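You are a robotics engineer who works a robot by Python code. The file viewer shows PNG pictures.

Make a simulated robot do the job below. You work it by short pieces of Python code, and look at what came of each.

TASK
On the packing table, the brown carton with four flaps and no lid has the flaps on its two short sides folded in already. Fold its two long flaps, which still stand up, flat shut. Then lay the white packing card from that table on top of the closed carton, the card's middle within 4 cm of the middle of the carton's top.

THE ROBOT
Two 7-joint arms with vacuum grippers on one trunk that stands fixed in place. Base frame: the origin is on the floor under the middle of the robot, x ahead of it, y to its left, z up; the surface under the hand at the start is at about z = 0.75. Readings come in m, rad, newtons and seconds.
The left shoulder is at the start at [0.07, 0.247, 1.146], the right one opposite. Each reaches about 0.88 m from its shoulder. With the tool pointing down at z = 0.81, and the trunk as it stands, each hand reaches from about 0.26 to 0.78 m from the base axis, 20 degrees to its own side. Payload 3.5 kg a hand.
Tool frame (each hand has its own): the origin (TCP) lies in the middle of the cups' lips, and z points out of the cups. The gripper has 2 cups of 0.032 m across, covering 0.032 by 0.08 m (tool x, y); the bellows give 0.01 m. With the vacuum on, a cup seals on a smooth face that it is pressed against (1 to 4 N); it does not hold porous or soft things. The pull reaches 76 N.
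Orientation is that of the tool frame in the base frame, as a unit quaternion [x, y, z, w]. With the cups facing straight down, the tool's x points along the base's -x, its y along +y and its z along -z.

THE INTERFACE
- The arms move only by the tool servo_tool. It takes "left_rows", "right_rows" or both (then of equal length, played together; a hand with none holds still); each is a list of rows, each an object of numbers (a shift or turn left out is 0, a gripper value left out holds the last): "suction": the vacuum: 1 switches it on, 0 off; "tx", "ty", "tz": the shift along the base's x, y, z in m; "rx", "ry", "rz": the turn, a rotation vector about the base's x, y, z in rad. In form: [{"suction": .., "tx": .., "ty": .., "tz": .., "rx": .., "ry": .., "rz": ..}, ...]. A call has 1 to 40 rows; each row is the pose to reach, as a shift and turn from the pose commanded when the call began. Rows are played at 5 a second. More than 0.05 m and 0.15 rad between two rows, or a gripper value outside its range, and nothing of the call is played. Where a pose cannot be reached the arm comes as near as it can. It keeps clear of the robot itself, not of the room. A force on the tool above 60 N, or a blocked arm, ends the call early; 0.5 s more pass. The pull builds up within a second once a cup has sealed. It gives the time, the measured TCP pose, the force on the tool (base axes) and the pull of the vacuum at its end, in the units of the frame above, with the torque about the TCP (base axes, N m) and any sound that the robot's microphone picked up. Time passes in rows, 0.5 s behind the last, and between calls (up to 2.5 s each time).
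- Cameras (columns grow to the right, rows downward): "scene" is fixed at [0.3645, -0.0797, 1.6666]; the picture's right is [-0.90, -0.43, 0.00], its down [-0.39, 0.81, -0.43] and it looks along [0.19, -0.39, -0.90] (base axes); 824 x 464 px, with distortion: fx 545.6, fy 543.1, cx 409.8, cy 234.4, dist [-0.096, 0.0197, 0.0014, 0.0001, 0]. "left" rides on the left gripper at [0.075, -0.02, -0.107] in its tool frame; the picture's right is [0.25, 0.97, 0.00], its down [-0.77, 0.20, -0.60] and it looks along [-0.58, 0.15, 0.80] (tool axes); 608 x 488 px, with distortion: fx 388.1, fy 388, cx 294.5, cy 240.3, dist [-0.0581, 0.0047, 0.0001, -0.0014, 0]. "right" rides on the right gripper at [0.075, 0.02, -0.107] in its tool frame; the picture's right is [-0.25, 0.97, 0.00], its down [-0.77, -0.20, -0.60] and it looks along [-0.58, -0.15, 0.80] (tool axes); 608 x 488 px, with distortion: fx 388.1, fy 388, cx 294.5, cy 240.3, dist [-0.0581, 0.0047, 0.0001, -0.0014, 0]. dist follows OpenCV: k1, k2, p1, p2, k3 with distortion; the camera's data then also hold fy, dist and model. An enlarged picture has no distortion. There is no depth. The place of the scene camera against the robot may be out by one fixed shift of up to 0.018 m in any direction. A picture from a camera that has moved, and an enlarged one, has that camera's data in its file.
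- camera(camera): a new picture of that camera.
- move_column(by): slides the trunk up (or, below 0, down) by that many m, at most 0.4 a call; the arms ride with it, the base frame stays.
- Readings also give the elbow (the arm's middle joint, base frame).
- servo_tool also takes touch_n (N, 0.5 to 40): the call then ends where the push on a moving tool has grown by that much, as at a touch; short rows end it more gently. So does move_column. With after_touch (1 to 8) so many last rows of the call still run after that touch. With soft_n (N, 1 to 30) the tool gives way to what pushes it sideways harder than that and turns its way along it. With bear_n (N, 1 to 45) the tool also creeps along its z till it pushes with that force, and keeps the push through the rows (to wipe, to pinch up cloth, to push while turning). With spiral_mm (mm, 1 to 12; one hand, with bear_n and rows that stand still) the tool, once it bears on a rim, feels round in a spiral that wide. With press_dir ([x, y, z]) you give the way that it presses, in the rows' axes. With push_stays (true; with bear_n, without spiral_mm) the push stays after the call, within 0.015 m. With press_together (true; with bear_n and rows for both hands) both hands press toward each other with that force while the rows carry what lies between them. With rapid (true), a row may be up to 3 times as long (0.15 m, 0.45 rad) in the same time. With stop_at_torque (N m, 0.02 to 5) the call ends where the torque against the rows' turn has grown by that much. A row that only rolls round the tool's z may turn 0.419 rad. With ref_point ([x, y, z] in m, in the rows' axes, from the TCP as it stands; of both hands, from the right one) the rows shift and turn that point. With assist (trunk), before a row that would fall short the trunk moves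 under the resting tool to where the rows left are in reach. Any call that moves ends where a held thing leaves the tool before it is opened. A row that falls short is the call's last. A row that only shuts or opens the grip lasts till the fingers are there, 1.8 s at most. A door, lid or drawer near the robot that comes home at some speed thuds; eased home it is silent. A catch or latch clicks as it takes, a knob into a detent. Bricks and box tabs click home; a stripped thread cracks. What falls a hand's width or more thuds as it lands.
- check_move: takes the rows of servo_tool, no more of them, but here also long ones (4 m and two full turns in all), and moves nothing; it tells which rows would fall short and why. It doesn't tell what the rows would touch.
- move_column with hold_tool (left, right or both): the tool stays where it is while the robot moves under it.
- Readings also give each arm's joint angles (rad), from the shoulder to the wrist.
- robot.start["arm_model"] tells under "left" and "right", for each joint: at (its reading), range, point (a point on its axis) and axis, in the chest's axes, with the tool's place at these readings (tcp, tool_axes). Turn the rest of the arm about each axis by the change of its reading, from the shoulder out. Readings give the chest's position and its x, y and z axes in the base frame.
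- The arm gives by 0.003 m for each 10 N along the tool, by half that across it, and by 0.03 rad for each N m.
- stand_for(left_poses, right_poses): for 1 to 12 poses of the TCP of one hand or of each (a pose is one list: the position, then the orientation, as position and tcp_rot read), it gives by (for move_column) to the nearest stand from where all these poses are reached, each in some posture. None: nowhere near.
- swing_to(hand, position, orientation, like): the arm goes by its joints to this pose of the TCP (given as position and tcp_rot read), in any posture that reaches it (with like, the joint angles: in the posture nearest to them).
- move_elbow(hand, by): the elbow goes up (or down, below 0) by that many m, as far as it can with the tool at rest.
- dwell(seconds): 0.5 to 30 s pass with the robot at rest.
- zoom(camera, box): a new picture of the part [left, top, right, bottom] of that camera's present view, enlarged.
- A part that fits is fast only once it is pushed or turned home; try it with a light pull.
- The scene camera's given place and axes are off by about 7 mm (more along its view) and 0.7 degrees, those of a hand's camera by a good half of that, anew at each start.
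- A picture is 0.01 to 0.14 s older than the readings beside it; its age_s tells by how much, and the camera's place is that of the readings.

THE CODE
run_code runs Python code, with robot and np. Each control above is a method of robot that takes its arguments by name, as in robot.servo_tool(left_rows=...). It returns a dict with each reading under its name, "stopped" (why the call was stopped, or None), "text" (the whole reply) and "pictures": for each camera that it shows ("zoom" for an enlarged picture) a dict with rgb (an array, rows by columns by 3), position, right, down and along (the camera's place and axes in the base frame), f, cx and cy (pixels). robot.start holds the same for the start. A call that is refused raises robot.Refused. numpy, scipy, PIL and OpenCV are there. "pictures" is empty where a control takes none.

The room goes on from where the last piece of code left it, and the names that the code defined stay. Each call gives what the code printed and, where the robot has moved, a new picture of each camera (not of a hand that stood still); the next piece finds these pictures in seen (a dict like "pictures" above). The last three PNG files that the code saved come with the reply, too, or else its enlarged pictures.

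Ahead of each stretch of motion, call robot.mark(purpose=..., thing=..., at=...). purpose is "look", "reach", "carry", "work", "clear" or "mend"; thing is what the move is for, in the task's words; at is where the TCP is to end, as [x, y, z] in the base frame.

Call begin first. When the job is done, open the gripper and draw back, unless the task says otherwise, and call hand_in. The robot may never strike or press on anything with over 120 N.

Request:
begin()

```text
The code runs in /workdir/runs/start0.
time: 0.0
left_position: [0.5543, -0.0254, 1.1462]
left_tcp_rot: [0.0, 1.0, 0.0, 0.0]
left_ft_force: [0.1, 1.2, -0.1]
left_moment: [0.02, -0.02, 0.02]
left_pull: 0.1
left_joint angles: [2.487, -0.223, 0.737, 1.21, 0.82, -1.18, -0.063]
left_elbow: [0.2968, 0.1463, 1.4044]
right_position: [0.427, -0.4821, 1.0542]
right_tcp_rot: [0.0, 1.0, -0.001, 0.0]
right_ft_force: [0.6, 0.1, 0.8]
right_moment: [-0.04, -0.01, 0.0]
right_pull: 0.1
right_joint angles: [2.588, -0.002, -0.88, 1.941, -0.579, -0.738, -0.384]
right_elbow: [0.2716, -0.2707, 1.4403]
trunk travel left (down, up): [-0.641, 0.199]
chest position: [-0.0001, -0.0009, 1.145]
chest axes: [[1.0, 0.0002, -0.0001], [-0.0002, 1.0, 0.0002], [0.0001, -0.0002, 1.0]]
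at 0 s; pictures: scene, right, left
```

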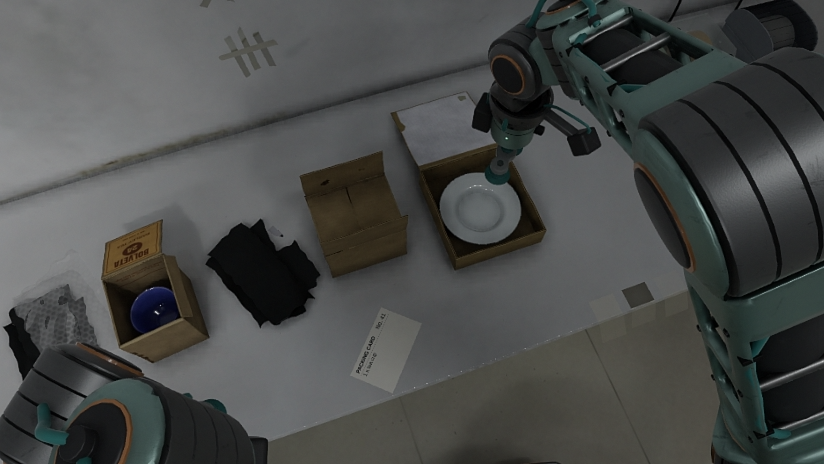

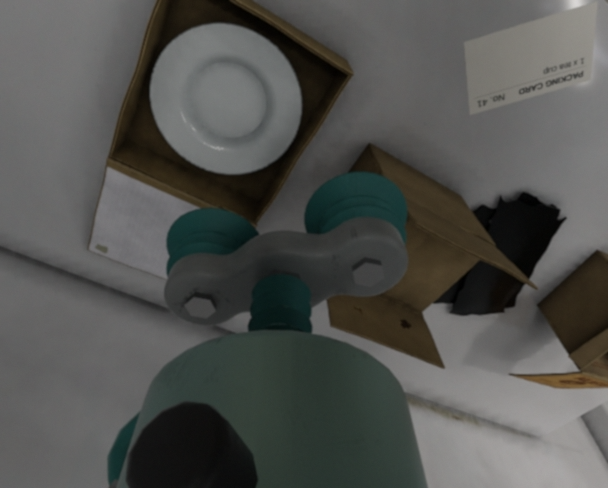

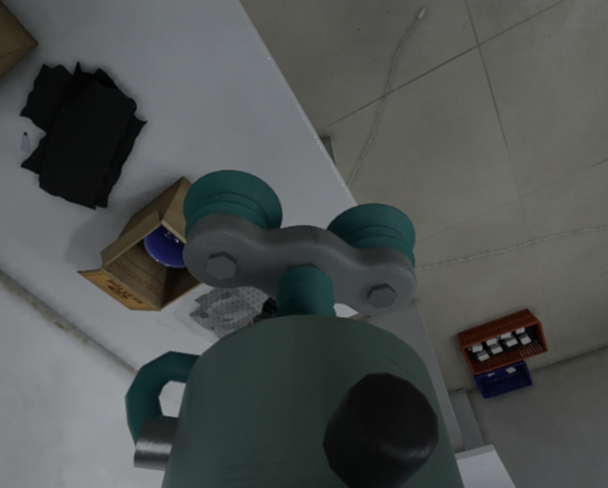

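```python
import numpy as np, cv2
from PIL import Image
S=robot.start
print(S.keys())
for k,p in S['pictures'].items():
    print(k,{a:b for a,b in p.items() if a!='rgb'})
print(S['arm_model'])
z1=robot.zoom(camera='scene',box=[270,130,440,300])
print(z1['text'])
z2=robot.zoom(camera='scene',box=[320,290,450,410])
z3=robot.zoom(camera='right',box=[300,120,560,380])
for z in (z1,z2,z3):
    print({a:b for a,b in z['pictures']['zoom'].items() if a!='rgb'}, z['pictures']['zoom']['rgb'].shape)
```

```text
dict_keys(['stopped', 'text', 'time', 'left_position', 'left_tcp_rot', 'left_ft_force', 'left_moment', 'left_pull', 'left_joint angles', 'left_elbow', 'right_position', 'right_tcp_rot', 'right_ft_force', 'right_moment', 'right_pull', 'right_joint angles', 'right_elbow', 'trunk travel left (down, up)', 'chest position', 'chest axes', 'pictures', 'arm_model'])
scene {'position': array([ 0.3645, -0.0797,  1.6666]), 'right': array([-0.9007, -0.4344,  0.    ]), 'down': array([-0.3927,  0.8141, -0.4279]), 'along': array([ 0.1859, -0.3854, -0.9038]), 'f': 545.6, 'cx': 409.8, 'cy': 234.4, 'fy': 543.1, 'dist': array([-0.096 ,  0.0197,  0.0014,  0.0001,  0.    ]), 'model': 'radial', 'age_s': 0.1}
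right {'position': array([ 0.3493, -0.4624,  1.1622]), 'right': array([0.2521, 0.9677, 0.    ]), 'down': array([ 0.7718, -0.201 ,  0.6033]), 'along': array([ 0.5839, -0.1521, -0.7974]), 'f': 388.1, 'cx': 294.5, 'cy': 240.3, 'fy': 388.0, 'dist': array([-0.0581,  0.0047,  0.0001, -0.0014,  0.    ]), 'model': 'radial', 'age_s': 0.023}
left {'position': array([ 0.4796, -0.0443,  1.2534]), 'right': array([-2.533e-01,  9.674e-01,  3.000e-04]), 'down': array([0.7713, 0.2019, 0.6036]), 'along': array([ 0.5838,  0.153 , -0.7972]), 'f': 388.1, 'cx': 294.5, 'cy': 240.3, 'fy': 388.0, 'dist': array([-0.0581,  0.0047,  0.0001, -0.0014,  0.    ]), 'model': 'radial', 'age_s': 0.055}
{'left': {'at': [2.48675, -0.22323, 0.73583, 1.21004, 0.82065, -1.18002, -0.06266], 'range': [[-1.15192, 2.96706], [-0.40143, 2.56563], [-2.56563, 2.56563], [0.03491, 2.51327], [-1.46608, 1.46608], [-2.00713, 2.00713], [-3.00197, 3.00197]], 'point': [[0.0698, 0.1744, 0.0001], [0.0698, 0.2469, 0.0], [0.1335, 0.2232, 0.0829], [0.2974, 0.1475, 0.2587], [0.4821, -0.0286, 0.221], [0.5538, -0.0241, 0.1914], [0.5538, -0.0241, 0.1364]], 'axis': [[0.0, -1.0, 0.0002], [-0.7932, 0.0001, 0.6089], [-0.5938, 0.2213, -0.7736], [0.6324, 0.7228, -0.2786], [0.38, 0.024, 0.9247], [0.0628, -0.998, 0.0001], [-0.0001, 0.0001, 1.0]], 'slides': [False, False, False, False, False, False, False], 'tcp': [0.5538, -0.0241, 0.0014], 'tool_axes': [[-1.0, -0.0002, -0.0001], [-0.0002, 1.0, -0.0001], [0.0001, -0.0001, -1.0]]}, 'right': {'at': [2.58902, -0.00192, -0.87982, 1.94116, -0.58015, -0.73775, -0.38397], 'range': [[-1.15192, 2.96706], [-0.40143, 2.56563], [-2.56563, 2.56563], [0.03491, 2.51327], [-1.46608, 1.46608], [-2.00713, 2.00713], [-3.00197, 3.00197]], 'point': [[0.0698, -0.174, 0.0001], [0.0698, -0.2465, 0.0001], [0.1261, -0.2463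, 0.0913], [0.2742, -0.2697, 0.2939], [0.3766, -0.4625, 0.1564], [0.425, -0.4821, 0.0989], [0.425, -0.4821, 0.0439]], 'axis': [[0.0, -1.0, 0.0002], [0.8512, -0.0001, -0.5248], [0.5248, 0.002, 0.8512], [0.6553, 0.6373, -0.4056], [-0.6859, 0.277, -0.6729], [-0.3746, -0.9272, 0.0001], [0.0003, -0.0003, -1.0]], 'slides': [False, False, False, False, False, False, False], 'tcp': [0.4251, -0.4821, -0.0911], 'tool_axes': [[-1.0, 0.0001, -0.0003], [0.0001, 1.0, -0.0003], [0.0003, -0.0003, -1.0]]}}
2.67 times; it has an f, cx and cy of its own
{'position': array([ 0.3645, -0.0797,  1.6666]), 'right': array([-0.9007, -0.4344,  0.    ]), 'down': array([-0.3927,  0.8141, -0.4279]), 'along': array([ 0.1859, -0.3854, -0.9038]), 'f': 1455.0, 'cx': 559.9, 'cy': 282.9, 'age_s': 0.1} (460, 824, 3)
{'position': array([ 0.3645, -0.0797,  1.6666]), 'right': array([-0.9007, -0.4344,  0.    ]), 'down': array([-0.3927,  0.8141, -0.4279]), 'along': array([ 0.1859, -0.3854, -0.9038]), 'f': 2049.2, 'cx': 506.4, 'cy': -210.2, 'age_s': 0.1} (460, 824, 3)
{'position': array([ 0.3493, -0.4624,  1.1622]), 'right': array([0.2521, 0.9677, 0.    ]), 'down': array([ 0.7718, -0.201 ,  0.6033]), 'along': array([ 0.5839, -0.1521, -0.7974]), 'f': 699.3, 'cx': 50.1, 'cy': 224.7, 'age_s': 0.023} (486, 608, 3)
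at 0 s; pictures: 002_zoom.png, 003_zoom.png, 004_zoom.png
```

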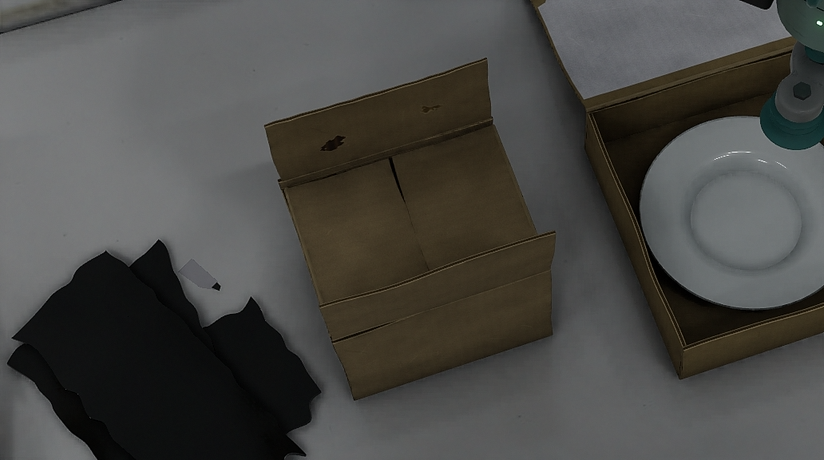

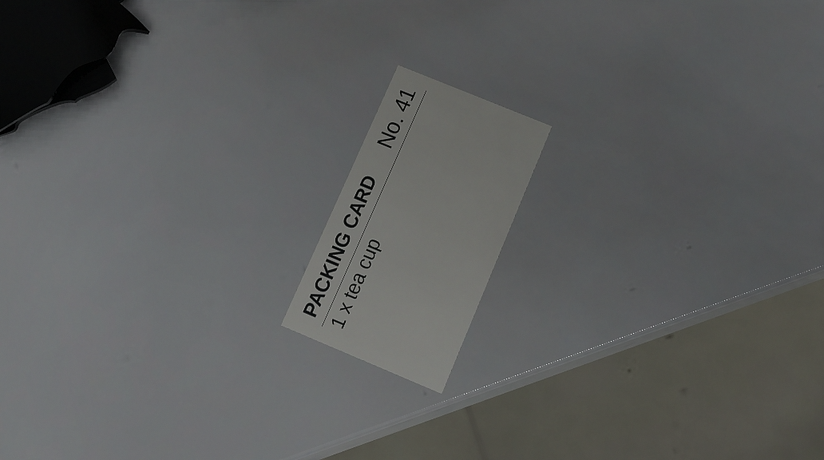

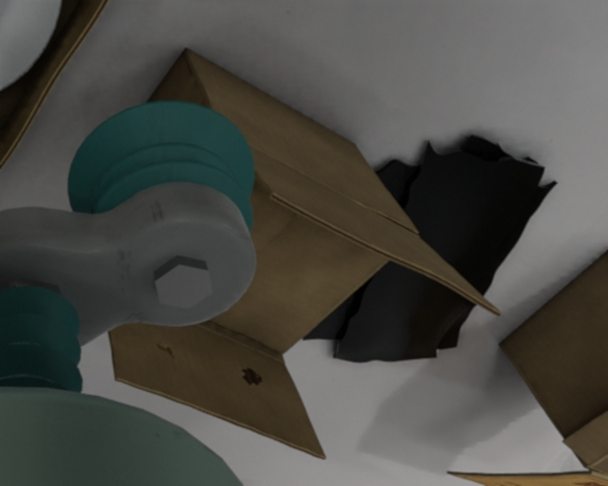

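```python
Z1=z1['pictures']['zoom'];Z2=z2['pictures']['zoom'];Z3=z3['pictures']['zoom']
def save(p,name,sc=2,g=0.6):
    im=(255*(p['rgb']/255.)**g).astype(np.uint8)
    im=cv2.resize(im,None,fx=sc,fy=sc,interpolation=cv2.INTER_CUBIC)
    Image.fromarray(im).save(name)
def ray(p,u,v):
    if 'dist' in p:
        K=np.array([[p['f'],0,p['cx']],[0,p.get('fy',p['f']),p['cy']],[0,0,1]])
        x,y=cv2.undistortPoints(np.array([[[u,v]]],float),K,np.array(p['dist']))[0,0]
    else:
        x=(u-p['cx'])/p['f'];y=(v-p['cy'])/p['f']
    d=np.array(p['right'])*x+np.array(p['down'])*y+np.array(p['along'])
    return np.array(p['position']),d/np.linalg.norm(d)
def onz(p,u,v,z):
    o,d=ray(p,u,v);return o+d*(z-o[2])/d[2]
def tri(*obs):
    A=np.zeros((3,3));b=np.zeros(3);rs=[ray(*o) for o in obs]
    for o,d in rs:
        M=np.eye(3)-np.outer(d,d);A+=M;b+=M@o
    X=np.linalg.solve(A,b)
    return X,[float(np.linalg.norm(np.cross(X-o,d))) for o,d in rs]
def proj(p,X):
    d=np.array(X)-np.array(p['position'])
    x=d@p['right']/(d@p['along']);y=d@p['down']/(d@p['along'])
    if 'dist' in p:
        k1,k2,p1,p2,k3=p['dist'];r2=x*x+y*y
        s=1+k1*r2+k2*r2*r2
        x,y=x*s+2*p1*x*y+p2*(r2+2*x*x),y*s+p1*(r2+2*y*y)+2*p2*x*y
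    return np.array([p['cx']+p['f']*x,p['cy']+p.get('fy',p['f'])*y])
np.set_printoptions(precision=4,suppress=True)
Z4=robot.zoom(camera='scene',box=[290,145,420,285])['pictures']['zoom']
Z5=robot.zoom(camera='right',box=[440,0,608,135])['pictures']['zoom']
save(Z4,'a.png');save(Z3,'b.png');save(Z5,'c.png')
```

```text
at 0 s; pictures: a.png, b.png, c.png
```

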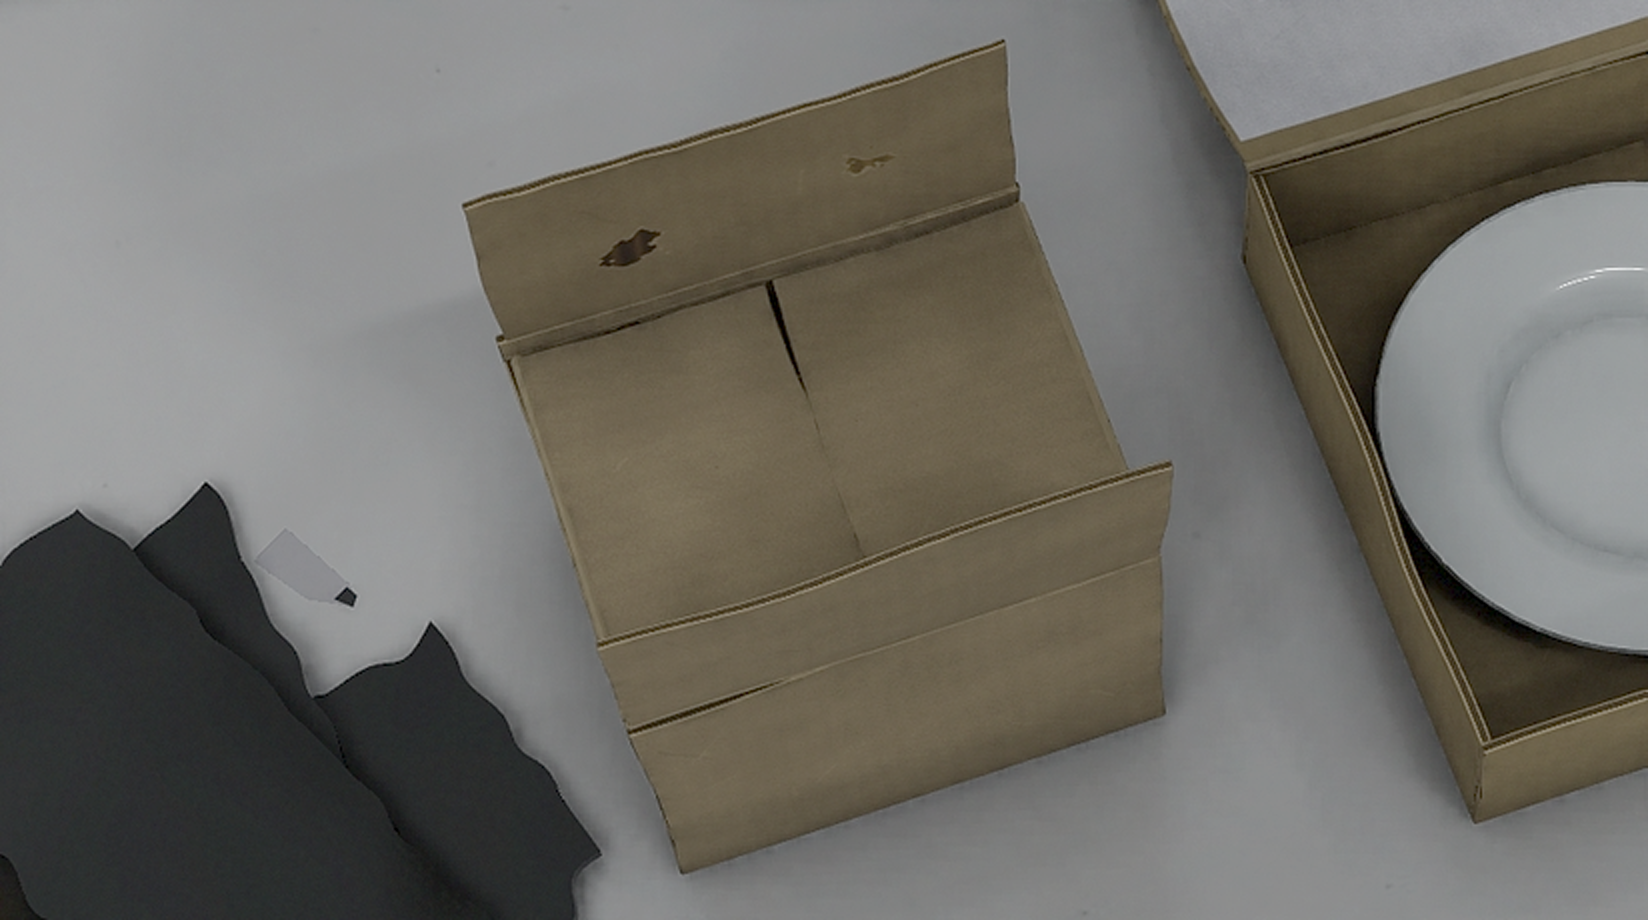

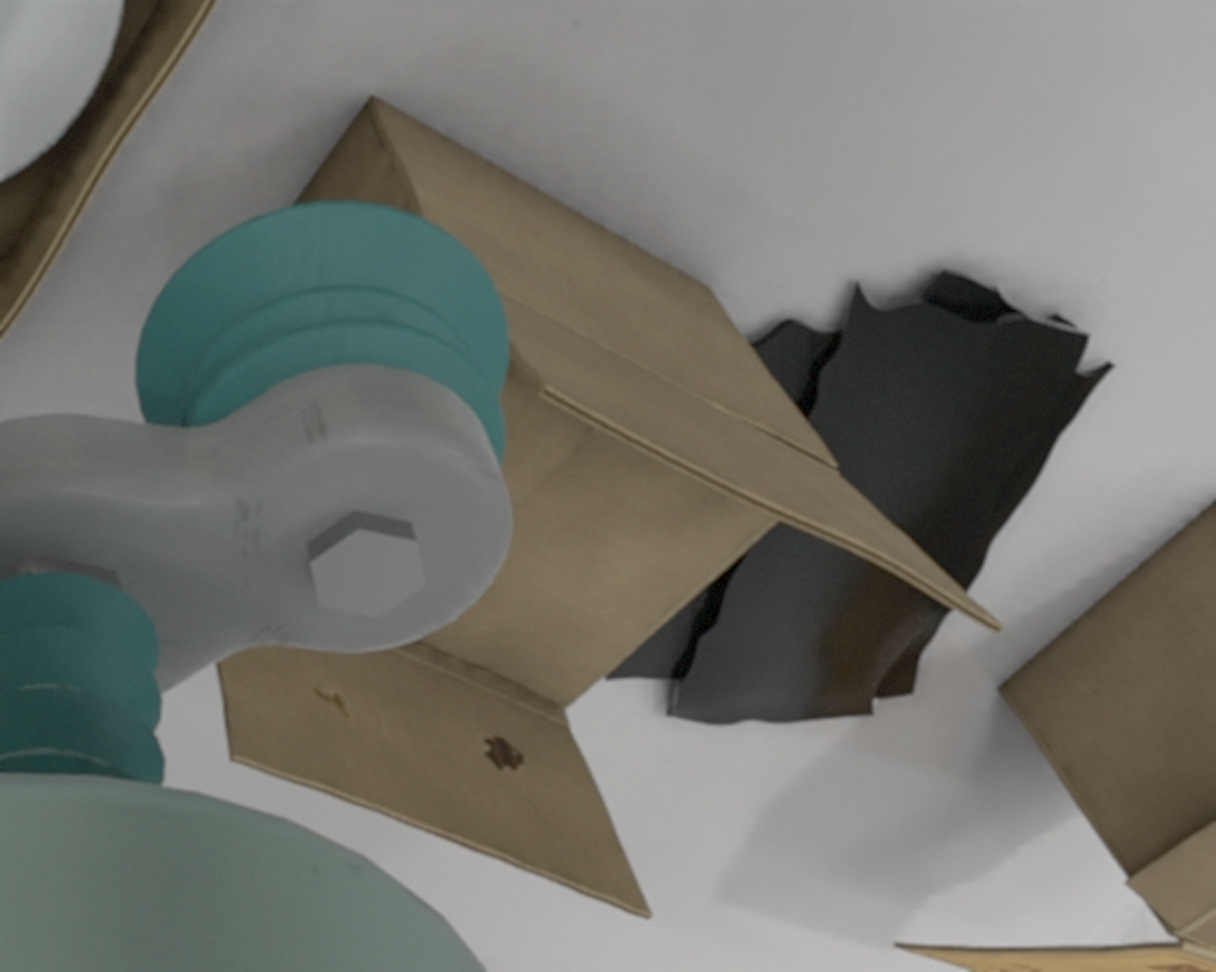

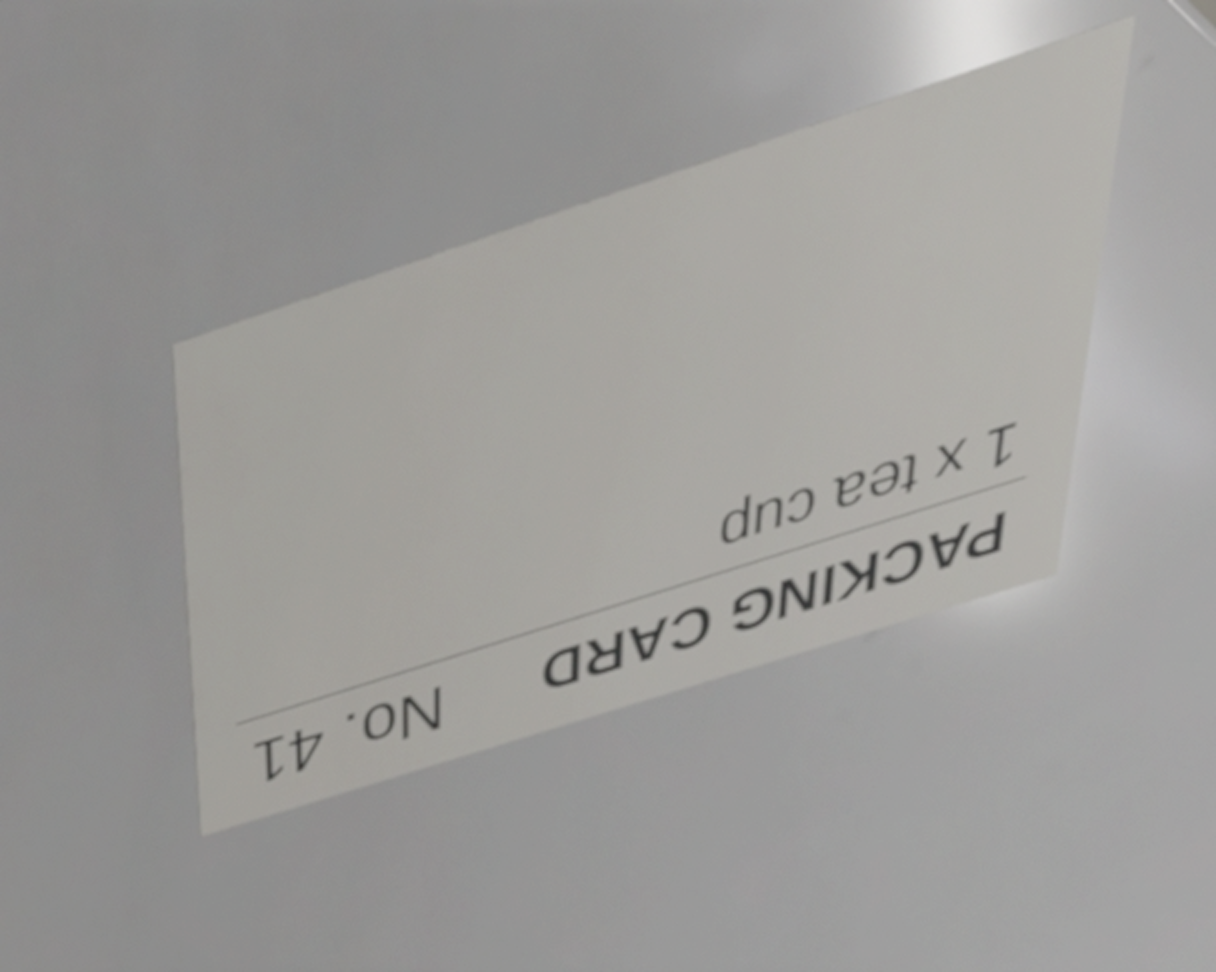

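```python
def h(p,u,v): return (p,(u+.5)/2-.5,(v+.5)/2-.5)
obs={
'nearTipR':(h(Z4,1171,463),h(Z3,543,392)),
'nearTipL':(h(Z4,598,644),h(Z3,1000,628)),
'farTipR':(h(Z4,1004,41),h(Z3,232,759)),
'farTipL':(h(Z4,464,205),h(Z3,650,915)),
'nearHingeL':(h(Z4,629,731),h(Z3,838,468)),
'farHingeL':(h(Z4,500,340),h(Z3,567,722)),
'botR':(h(Z4,1165,713),h(Z3,373,96)),
'botL':(h(Z4,682,873),h(Z3,709,287)),
'stain':(h(Z4,630,248),h(Z3,503,752)),
'c1':((Z2,398,65),h(Z5,202,835)),
'c2':((Z2,551,126),h(Z5,174,345)),
'c3':((Z2,442,393),h(Z5,1135,15)),
'c4':((Z2,282,325),h(Z5,1056,573)),
}
P={}
for k,o in obs.items():
    P[k],e=tri(*o);print(k,P[k],np.round(e,4))
for k in ['botR','botL','c1','c2','c3','c4']:
    print(k,[onz(*o,0.75) for o in obs[k]])
ZL=robot.zoom(camera='left',box=[0,0,200,220])['pictures']['zoom']
save(ZL,'a.png')
```

```text
nearTipR [ 0.5297 -0.4185  0.9317] [0.0033 0.0033]
nearTipL [ 0.6269 -0.3202  0.9296] [0.0042 0.0042]
farTipR [ 0.6165 -0.5013  0.9376] [0.0039 0.0039]
farTipL [ 0.7117 -0.4038  0.9358] [0.0045 0.0045]
nearHingeL [ 0.634  -0.3269  0.8578] [0.0041 0.0041]
farHingeL [ 0.7183 -0.4067  0.86  ] [0.0047 0.0047]
botR [ 0.536  -0.4269  0.7627] [0.0027 0.0027]
botL [ 0.634  -0.3278  0.7584] [0.0037 0.0037]
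stain [ 0.6888 -0.4315  0.8911] [0.0044 0.0044]
c1 [ 0.5325 -0.3174  0.759 ] [0.0029 0.0029]
c2 [ 0.4571 -0.3224  0.7595] [0.0024 0.0024]
c3 [ 0.4491 -0.1959  0.7572] [0.0025 0.0025]
c4 [ 0.5246 -0.1909  0.7571] [0.0029 0.0029]
botR [array([ 0.5408, -0.4334,  0.75  ]), array([ 0.5392, -0.4246,  0.75  ])]
botL [array([ 0.6398, -0.3323,  0.75  ]), array([ 0.6361, -0.3236,  0.75  ])]
c1 [array([ 0.5369, -0.321 ,  0.75  ]), array([ 0.5336, -0.3133,  0.75  ])]
c2 [array([ 0.4604, -0.3256,  0.75  ]), array([ 0.4572, -0.3186,  0.75  ])]
c3 [array([ 0.4523, -0.1973,  0.75  ]), array([ 0.4483, -0.1909,  0.75  ])]
c4 [array([ 0.5287, -0.1927,  0.75  ]), array([ 0.5246, -0.1857,  0.75  ])]
at 0 s; pictures: a.png
```

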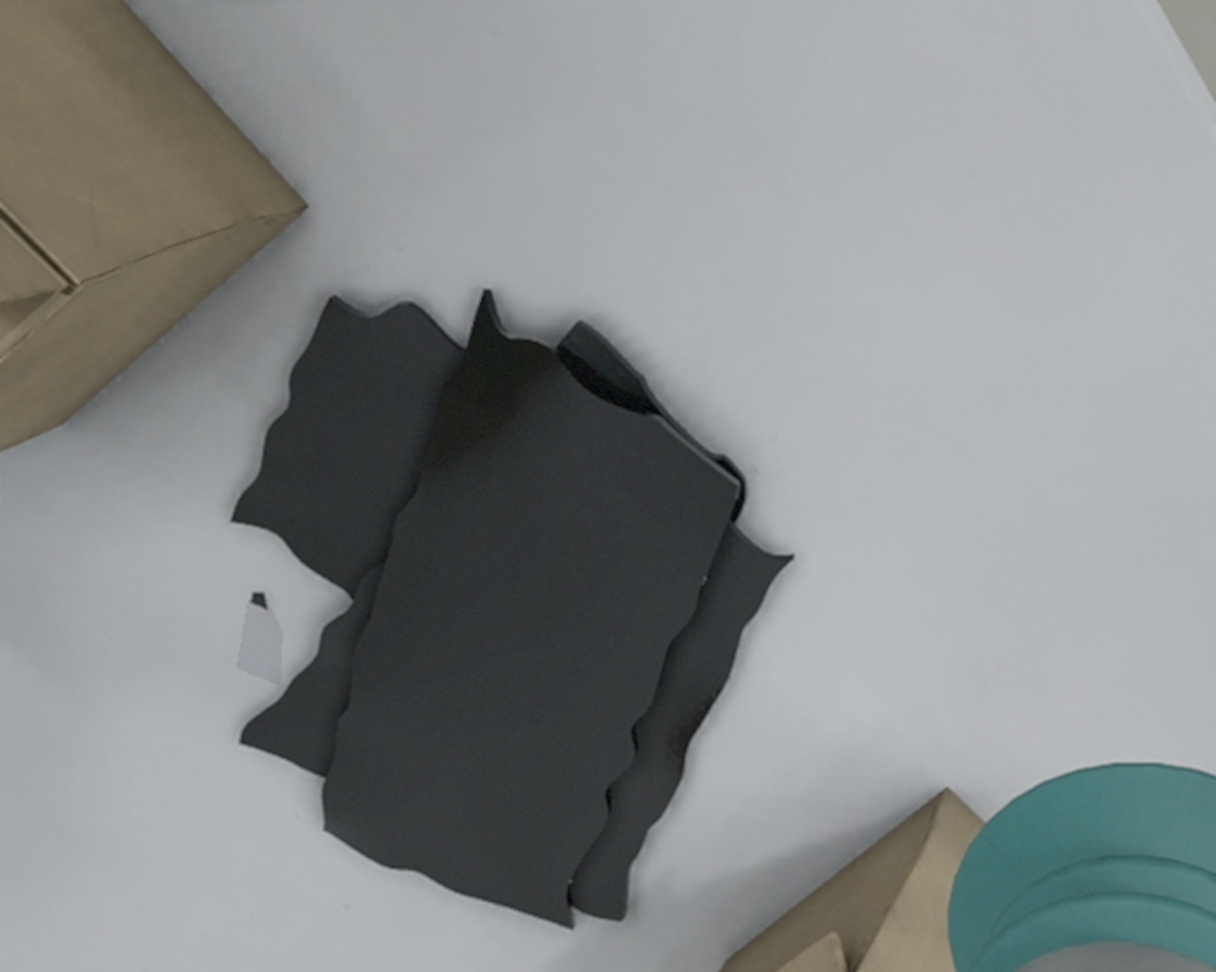

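```python
ZG=robot.zoom(camera='scene',box=[455,75,615,200])['pictures']['zoom']
ZB=robot.zoom(camera='scene',box=[90,205,330,370])['pictures']['zoom']
ZP=robot.zoom(camera='right',box=[70,0,380,290])['pictures']['zoom']
save(ZG,'a.png');save(ZB,'b.png');save(ZP,'c.png')
R=np.array(S['right_position'])
for dy in (-0.024,0,0.024):
    print(proj(ZG,R+[0,dy,0])*2)
print(tri(h(Z4,682,873),h(Z3,709,287),h(ZL,308,206)), tri(h(Z3,709,287),h(ZL,308,206)))
print(tri(h(Z4,629,731),h(Z3,838,468),h(ZL,76,286)), tri(h(Z3,838,468),h(ZL,76,286)))
```

```text
[602.5614 582.8526]
[555.2338 680.5601]
[506.6747 780.81  ]
(array([ 0.6378, -0.326 ,  0.7502]), [0.006188183169508323, 0.002983895456555974, 0.0036312427217182032]) (array([ 0.6378, -0.323 ,  0.748 ]), [0.0003117619505688427, 0.0003117619505688791])
(array([ 0.6377, -0.325 ,  0.8509]), [0.006710103985250093, 0.0032926489883787417, 0.003905756450492398]) (array([ 0.6376, -0.3215,  0.8491]), [8.777572937308083e-05, 8.777572937312817e-05])
at 0 s; pictures: a.png, b.png, c.png
```

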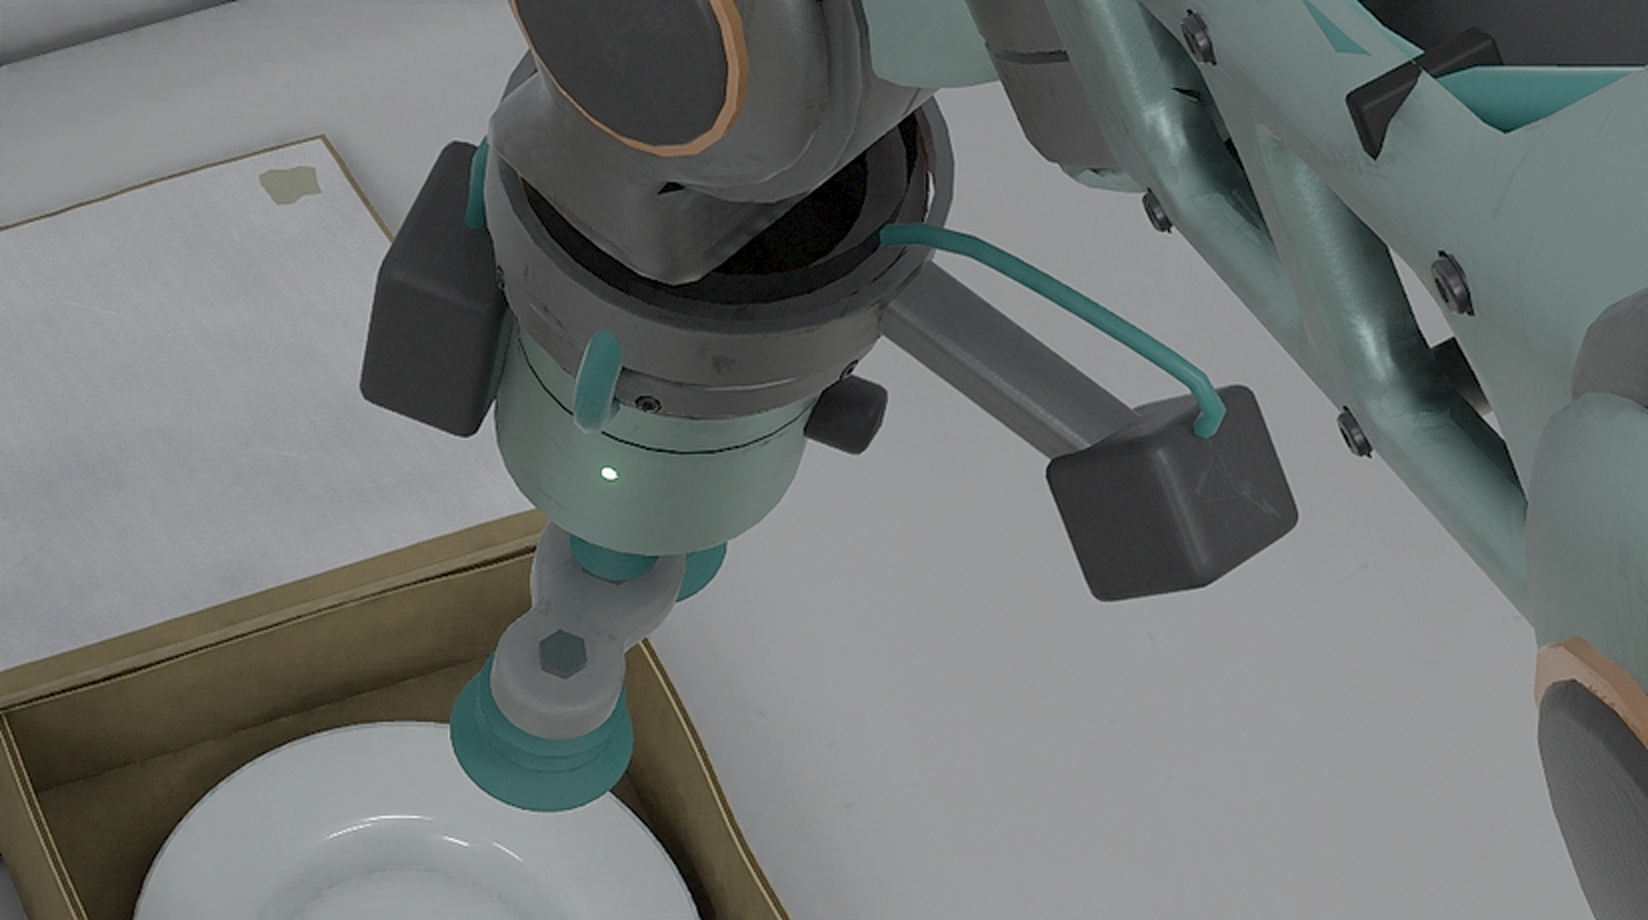

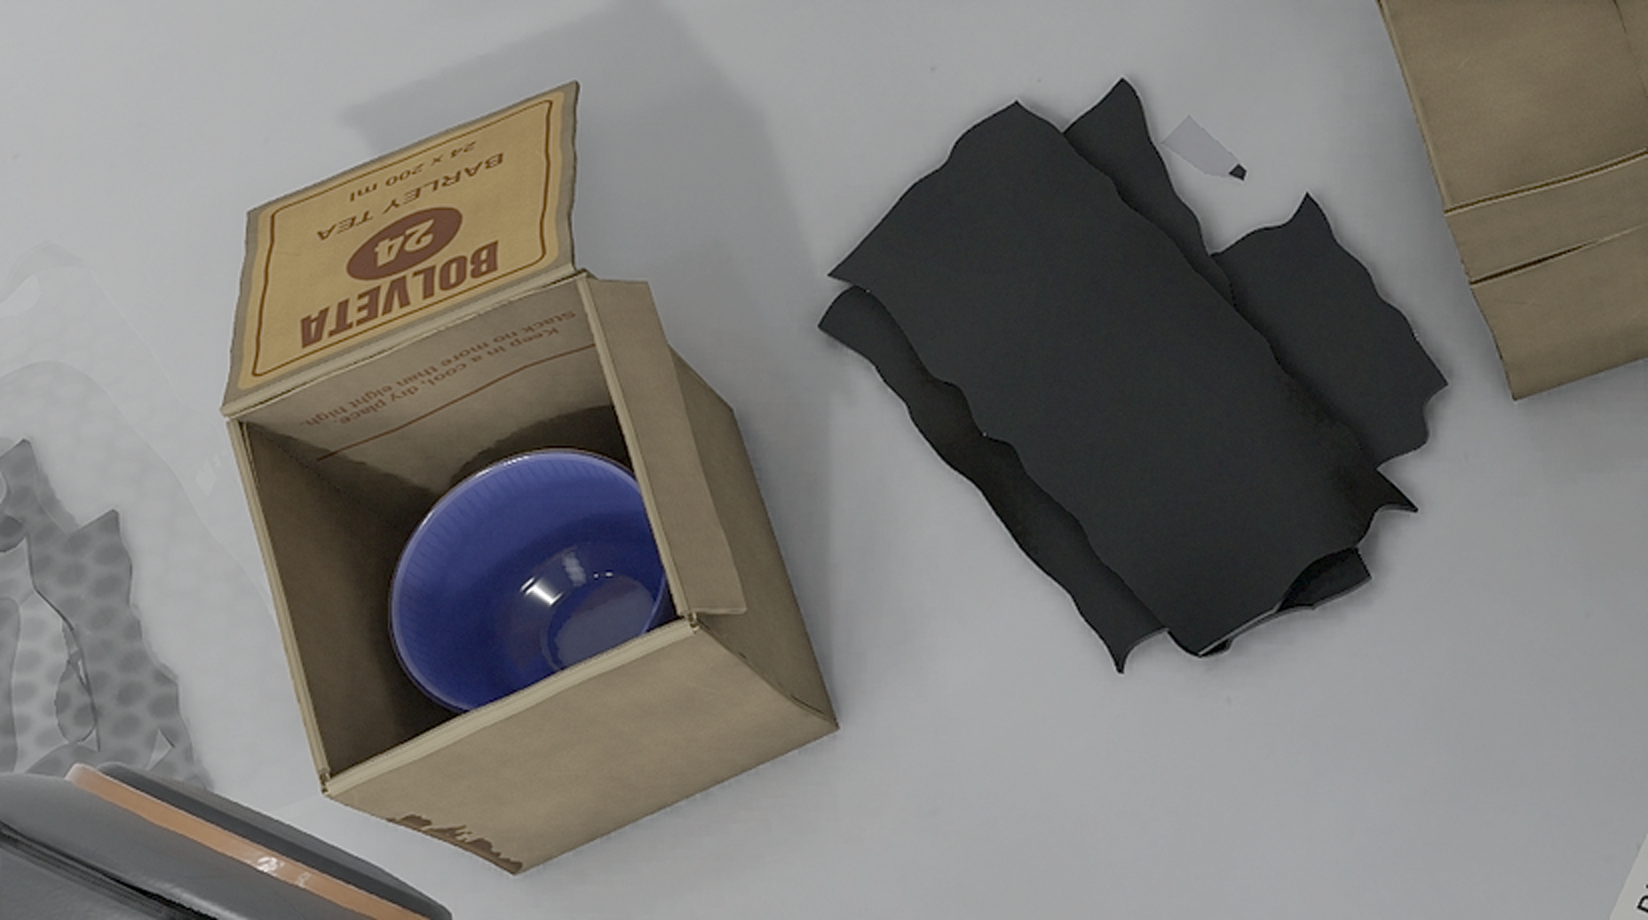

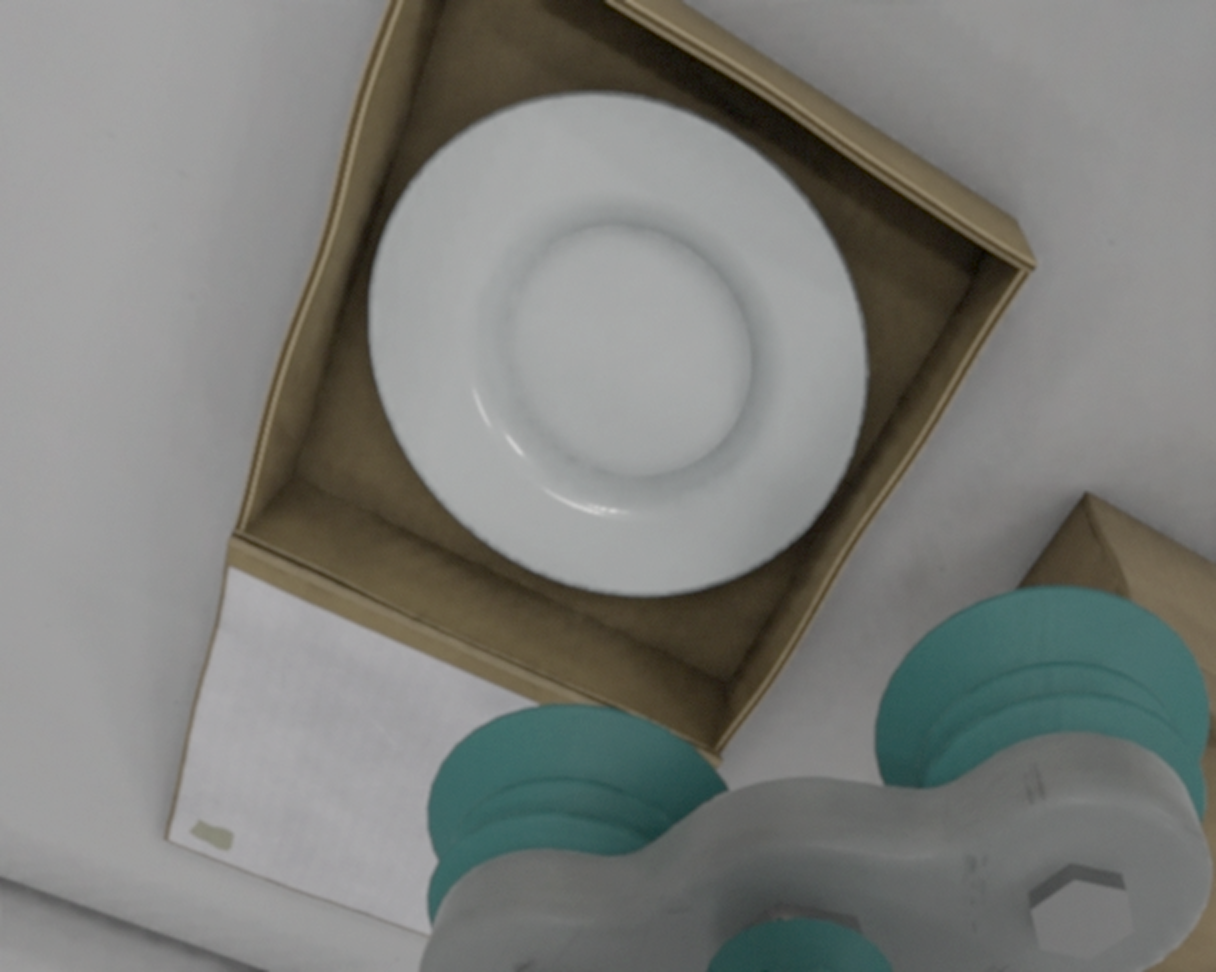

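```python
from scipy.optimize import least_squares
from scipy.spatial.transform import Rotation as Rot
def cam_of(p):
    pos=np.array(p['position'])
    for k in ('scene','right','left'):
        if np.linalg.norm(pos-S['pictures'][k]['position'])<1e-3: return k
obs['botL']=obs['botL'][:2]+(h(ZL,308,206),)
obs['nearHingeL']=obs['nearHingeL'][:2]+(h(ZL,78,286),)
obs['blk']=(h(Z4,346,597),h(ZL,259,600))
obs['p1']=(h(ZB,1121,673),h(ZL,795,555),h(Z3,1113,364))
obs['p2']=(h(ZB,1418,511),h(ZL,488,289),h(Z3,858,282))
obs['p3']=(h(ZB,828,275),h(ZL,573,928),h(Z3,873,714))
obs['p4']=(h(ZB,1018,101),h(ZL,325,828),h(Z3,668,714))
obs['b1']=(h(ZB,838,728),h(ZL,946,788),h(Z3,1000,689))
obs['pl1']=(h(ZG,324,135),h(ZP,166,839))
obs['pl2']=(h(Z4,1476,822),h(ZP,1017,220))
obs['pl3']=(h(Z4,1484,748),h(ZP,1036,266))
names=list(obs);cams=['scene','right','left']
def adj(p,c):
    q=dict(p);Rm=Rot.from_rotvec(c[3:]).as_matrix()
    q['position']=np.array(p['position'])+c[:3]
    for k in('right','down','along'): q[k]=Rm@np.array(p[k])
    return q
lipR=[h(Z3,137,370),h(Z3,200,250),h(Z3,340,201),h(Z3,455,237),h(Z3,509,345)]
lipL=[h(ZP,428,810),h(ZP,470,733),h(ZP,570,704),h(ZP,690,748)]
def res(x):
    C={k:x[6*i:6*i+6] for i,k in enumerate(cams)};r=[]
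    for i,n in enumerate(names):
        X=x[18+3*i:21+3*i]
        for p,u,v in obs[n]:
            r+=list((proj(adj(p,C[cam_of(p)]),X)-[u,v])/1.0)
    p,u,v=h(ZG,541.5,733)
    r+=list((proj(adj(p,C['scene']),R+[0,0.024,0])-[u,v])/3)
    for L,dy in((lipR,.024),(lipL,-.024)):
        for p,u,v in L:
            X=onz(adj(p,C['right']),u,v,R[2]);r.append((np.linalg.norm(X-(R+[0,dy,0]))-0.016)/0.002)
    r+=list(C['scene'][:3]/0.01)+list(C['scene'][3:]/0.009)
    for k in('right','left'): r+=list(C[k][:3]/0.003)+list(C[k][3:]/0.005)
    return np.array(r)
x0=np.concatenate([np.zeros(18)]+[tri(*obs[n])[0] for n in names])
s=least_squares(res,x0,x_scale=0.01,loss='soft_l1');print(s.cost,np.round(s.fun,1))
C={k:s.x[6*i:6*i+6] for i,k in enumerate(cams)};print(C)
for i,n in enumerate(names): P[n]=s.x[18+3*i:21+3*i];print(n,P[n])
```

```text
155.92047015943842 [  -0.3   -0.8    0.2   -0.7    0.1    0.4   -0.2    0.4   -0.    -0.7
    0.4   -0.5    0.     0.3   -0.2    0.3   -0.4    0.9   -0.3    0.3
   -0.3   -0.1    0.1    0.7   -0.4    0.8   -0.3   -0.5    0.1   -0.6
    0.4   -0.2    0.1    0.3    0.3    0.     0.     0.2   -0.1    0.2
   -0.1   -0.1    0.    -0.1    0.1    0.1    0.     0.1    0.3    0.2
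    0.     0.2   -0.    -0.     0.    -0.     0.2    0.     0.     0.2
    0.1   -0.1   -0.1    0.4    0.1   -0.4   -0.3   -0.5    0.1   -0.1
    0.1   -0.4    0.5    0.2    0.2    0.4   -0.1    0.2    0.1    0.3
   -0.     0.1   -0.2    0.3   -4.8  -25.    -0.1   -1.5    0.5 -120.3
   -0.1    0.1   -0.2    0.1   -0.1   -0.1    0.    -0.2    0.4    0.4
   -0.     0.6   -0.1   -0.3    0.3    0.1    0.1    0.2    0.4    0.7
    0.2   -0.2   -0.5    0.     0.5   -1.1    0.2   -0.2    0.3    1.7
    0.9   -0.8    0.2    0.    -0.7    0.1   -0.     0.7   -0.3    0.
    0.7]
{'scene': array([ 0.0004,  0.0046, -0.0107,  0.0014, -0.0019,  0.003 ]), 'right': array([ 0.005 ,  0.0028, -0.0025,  0.001 ,  0.0002, -0.0034]), 'left': array([ 0.0003, -0.0001,  0.0021, -0.0013,  0.0002,  0.0034])}
nearTipR [ 0.5345 -0.4135  0.9247]
nearTipL [ 0.6309 -0.315   0.9242]
farTipR [ 0.62   -0.4961  0.9324]
farTipL [ 0.715  -0.3989  0.9307]
nearHingeL [ 0.6389 -0.3215  0.8512]
farHingeL [ 0.7223 -0.4018  0.8543]
botR [ 0.5417 -0.4222  0.752 ]
botL [ 0.6389 -0.3226  0.7514]
stain [ 0.6927 -0.4265  0.8855]
c1 [ 0.5377 -0.3118  0.7504]
c2 [ 0.462  -0.3165  0.75  ]
c3 [ 0.4535 -0.1897  0.7504]
c4 [ 0.5292 -0.185   0.7506]
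blk [ 0.764  -0.3527  0.7539]
p1 [ 0.7051 -0.1871  0.7531]
p2 [ 0.6481 -0.2749  0.753 ]
p3 [ 0.8649 -0.2589  0.7586]
p4 [ 0.8449 -0.3417  0.757 ]
b1 [ 0.8405 -0.154   0.6402]
pl1 [ 0.591  -0.8075  0.7591]
pl2 [ 0.4509 -0.4305  0.751 ]
pl3 [ 0.4524 -0.4311  0.7998]
at 0 s; pictures: none, as the robot has not moved
```

```python
A=robot.zoom(camera='scene',box=[295,168,345,215])['pictures']['zoom']
B=robot.zoom(camera='right',box=[390,220,510,330])['pictures']['zoom']
D=robot.zoom(camera='scene',box=[360,145,415,235])['pictures']['zoom']
save(A,'a.png');save(B,'b.png');save(D,'c.png')
```

```text
at 0 s; pictures: a.png, b.png, c.png
```

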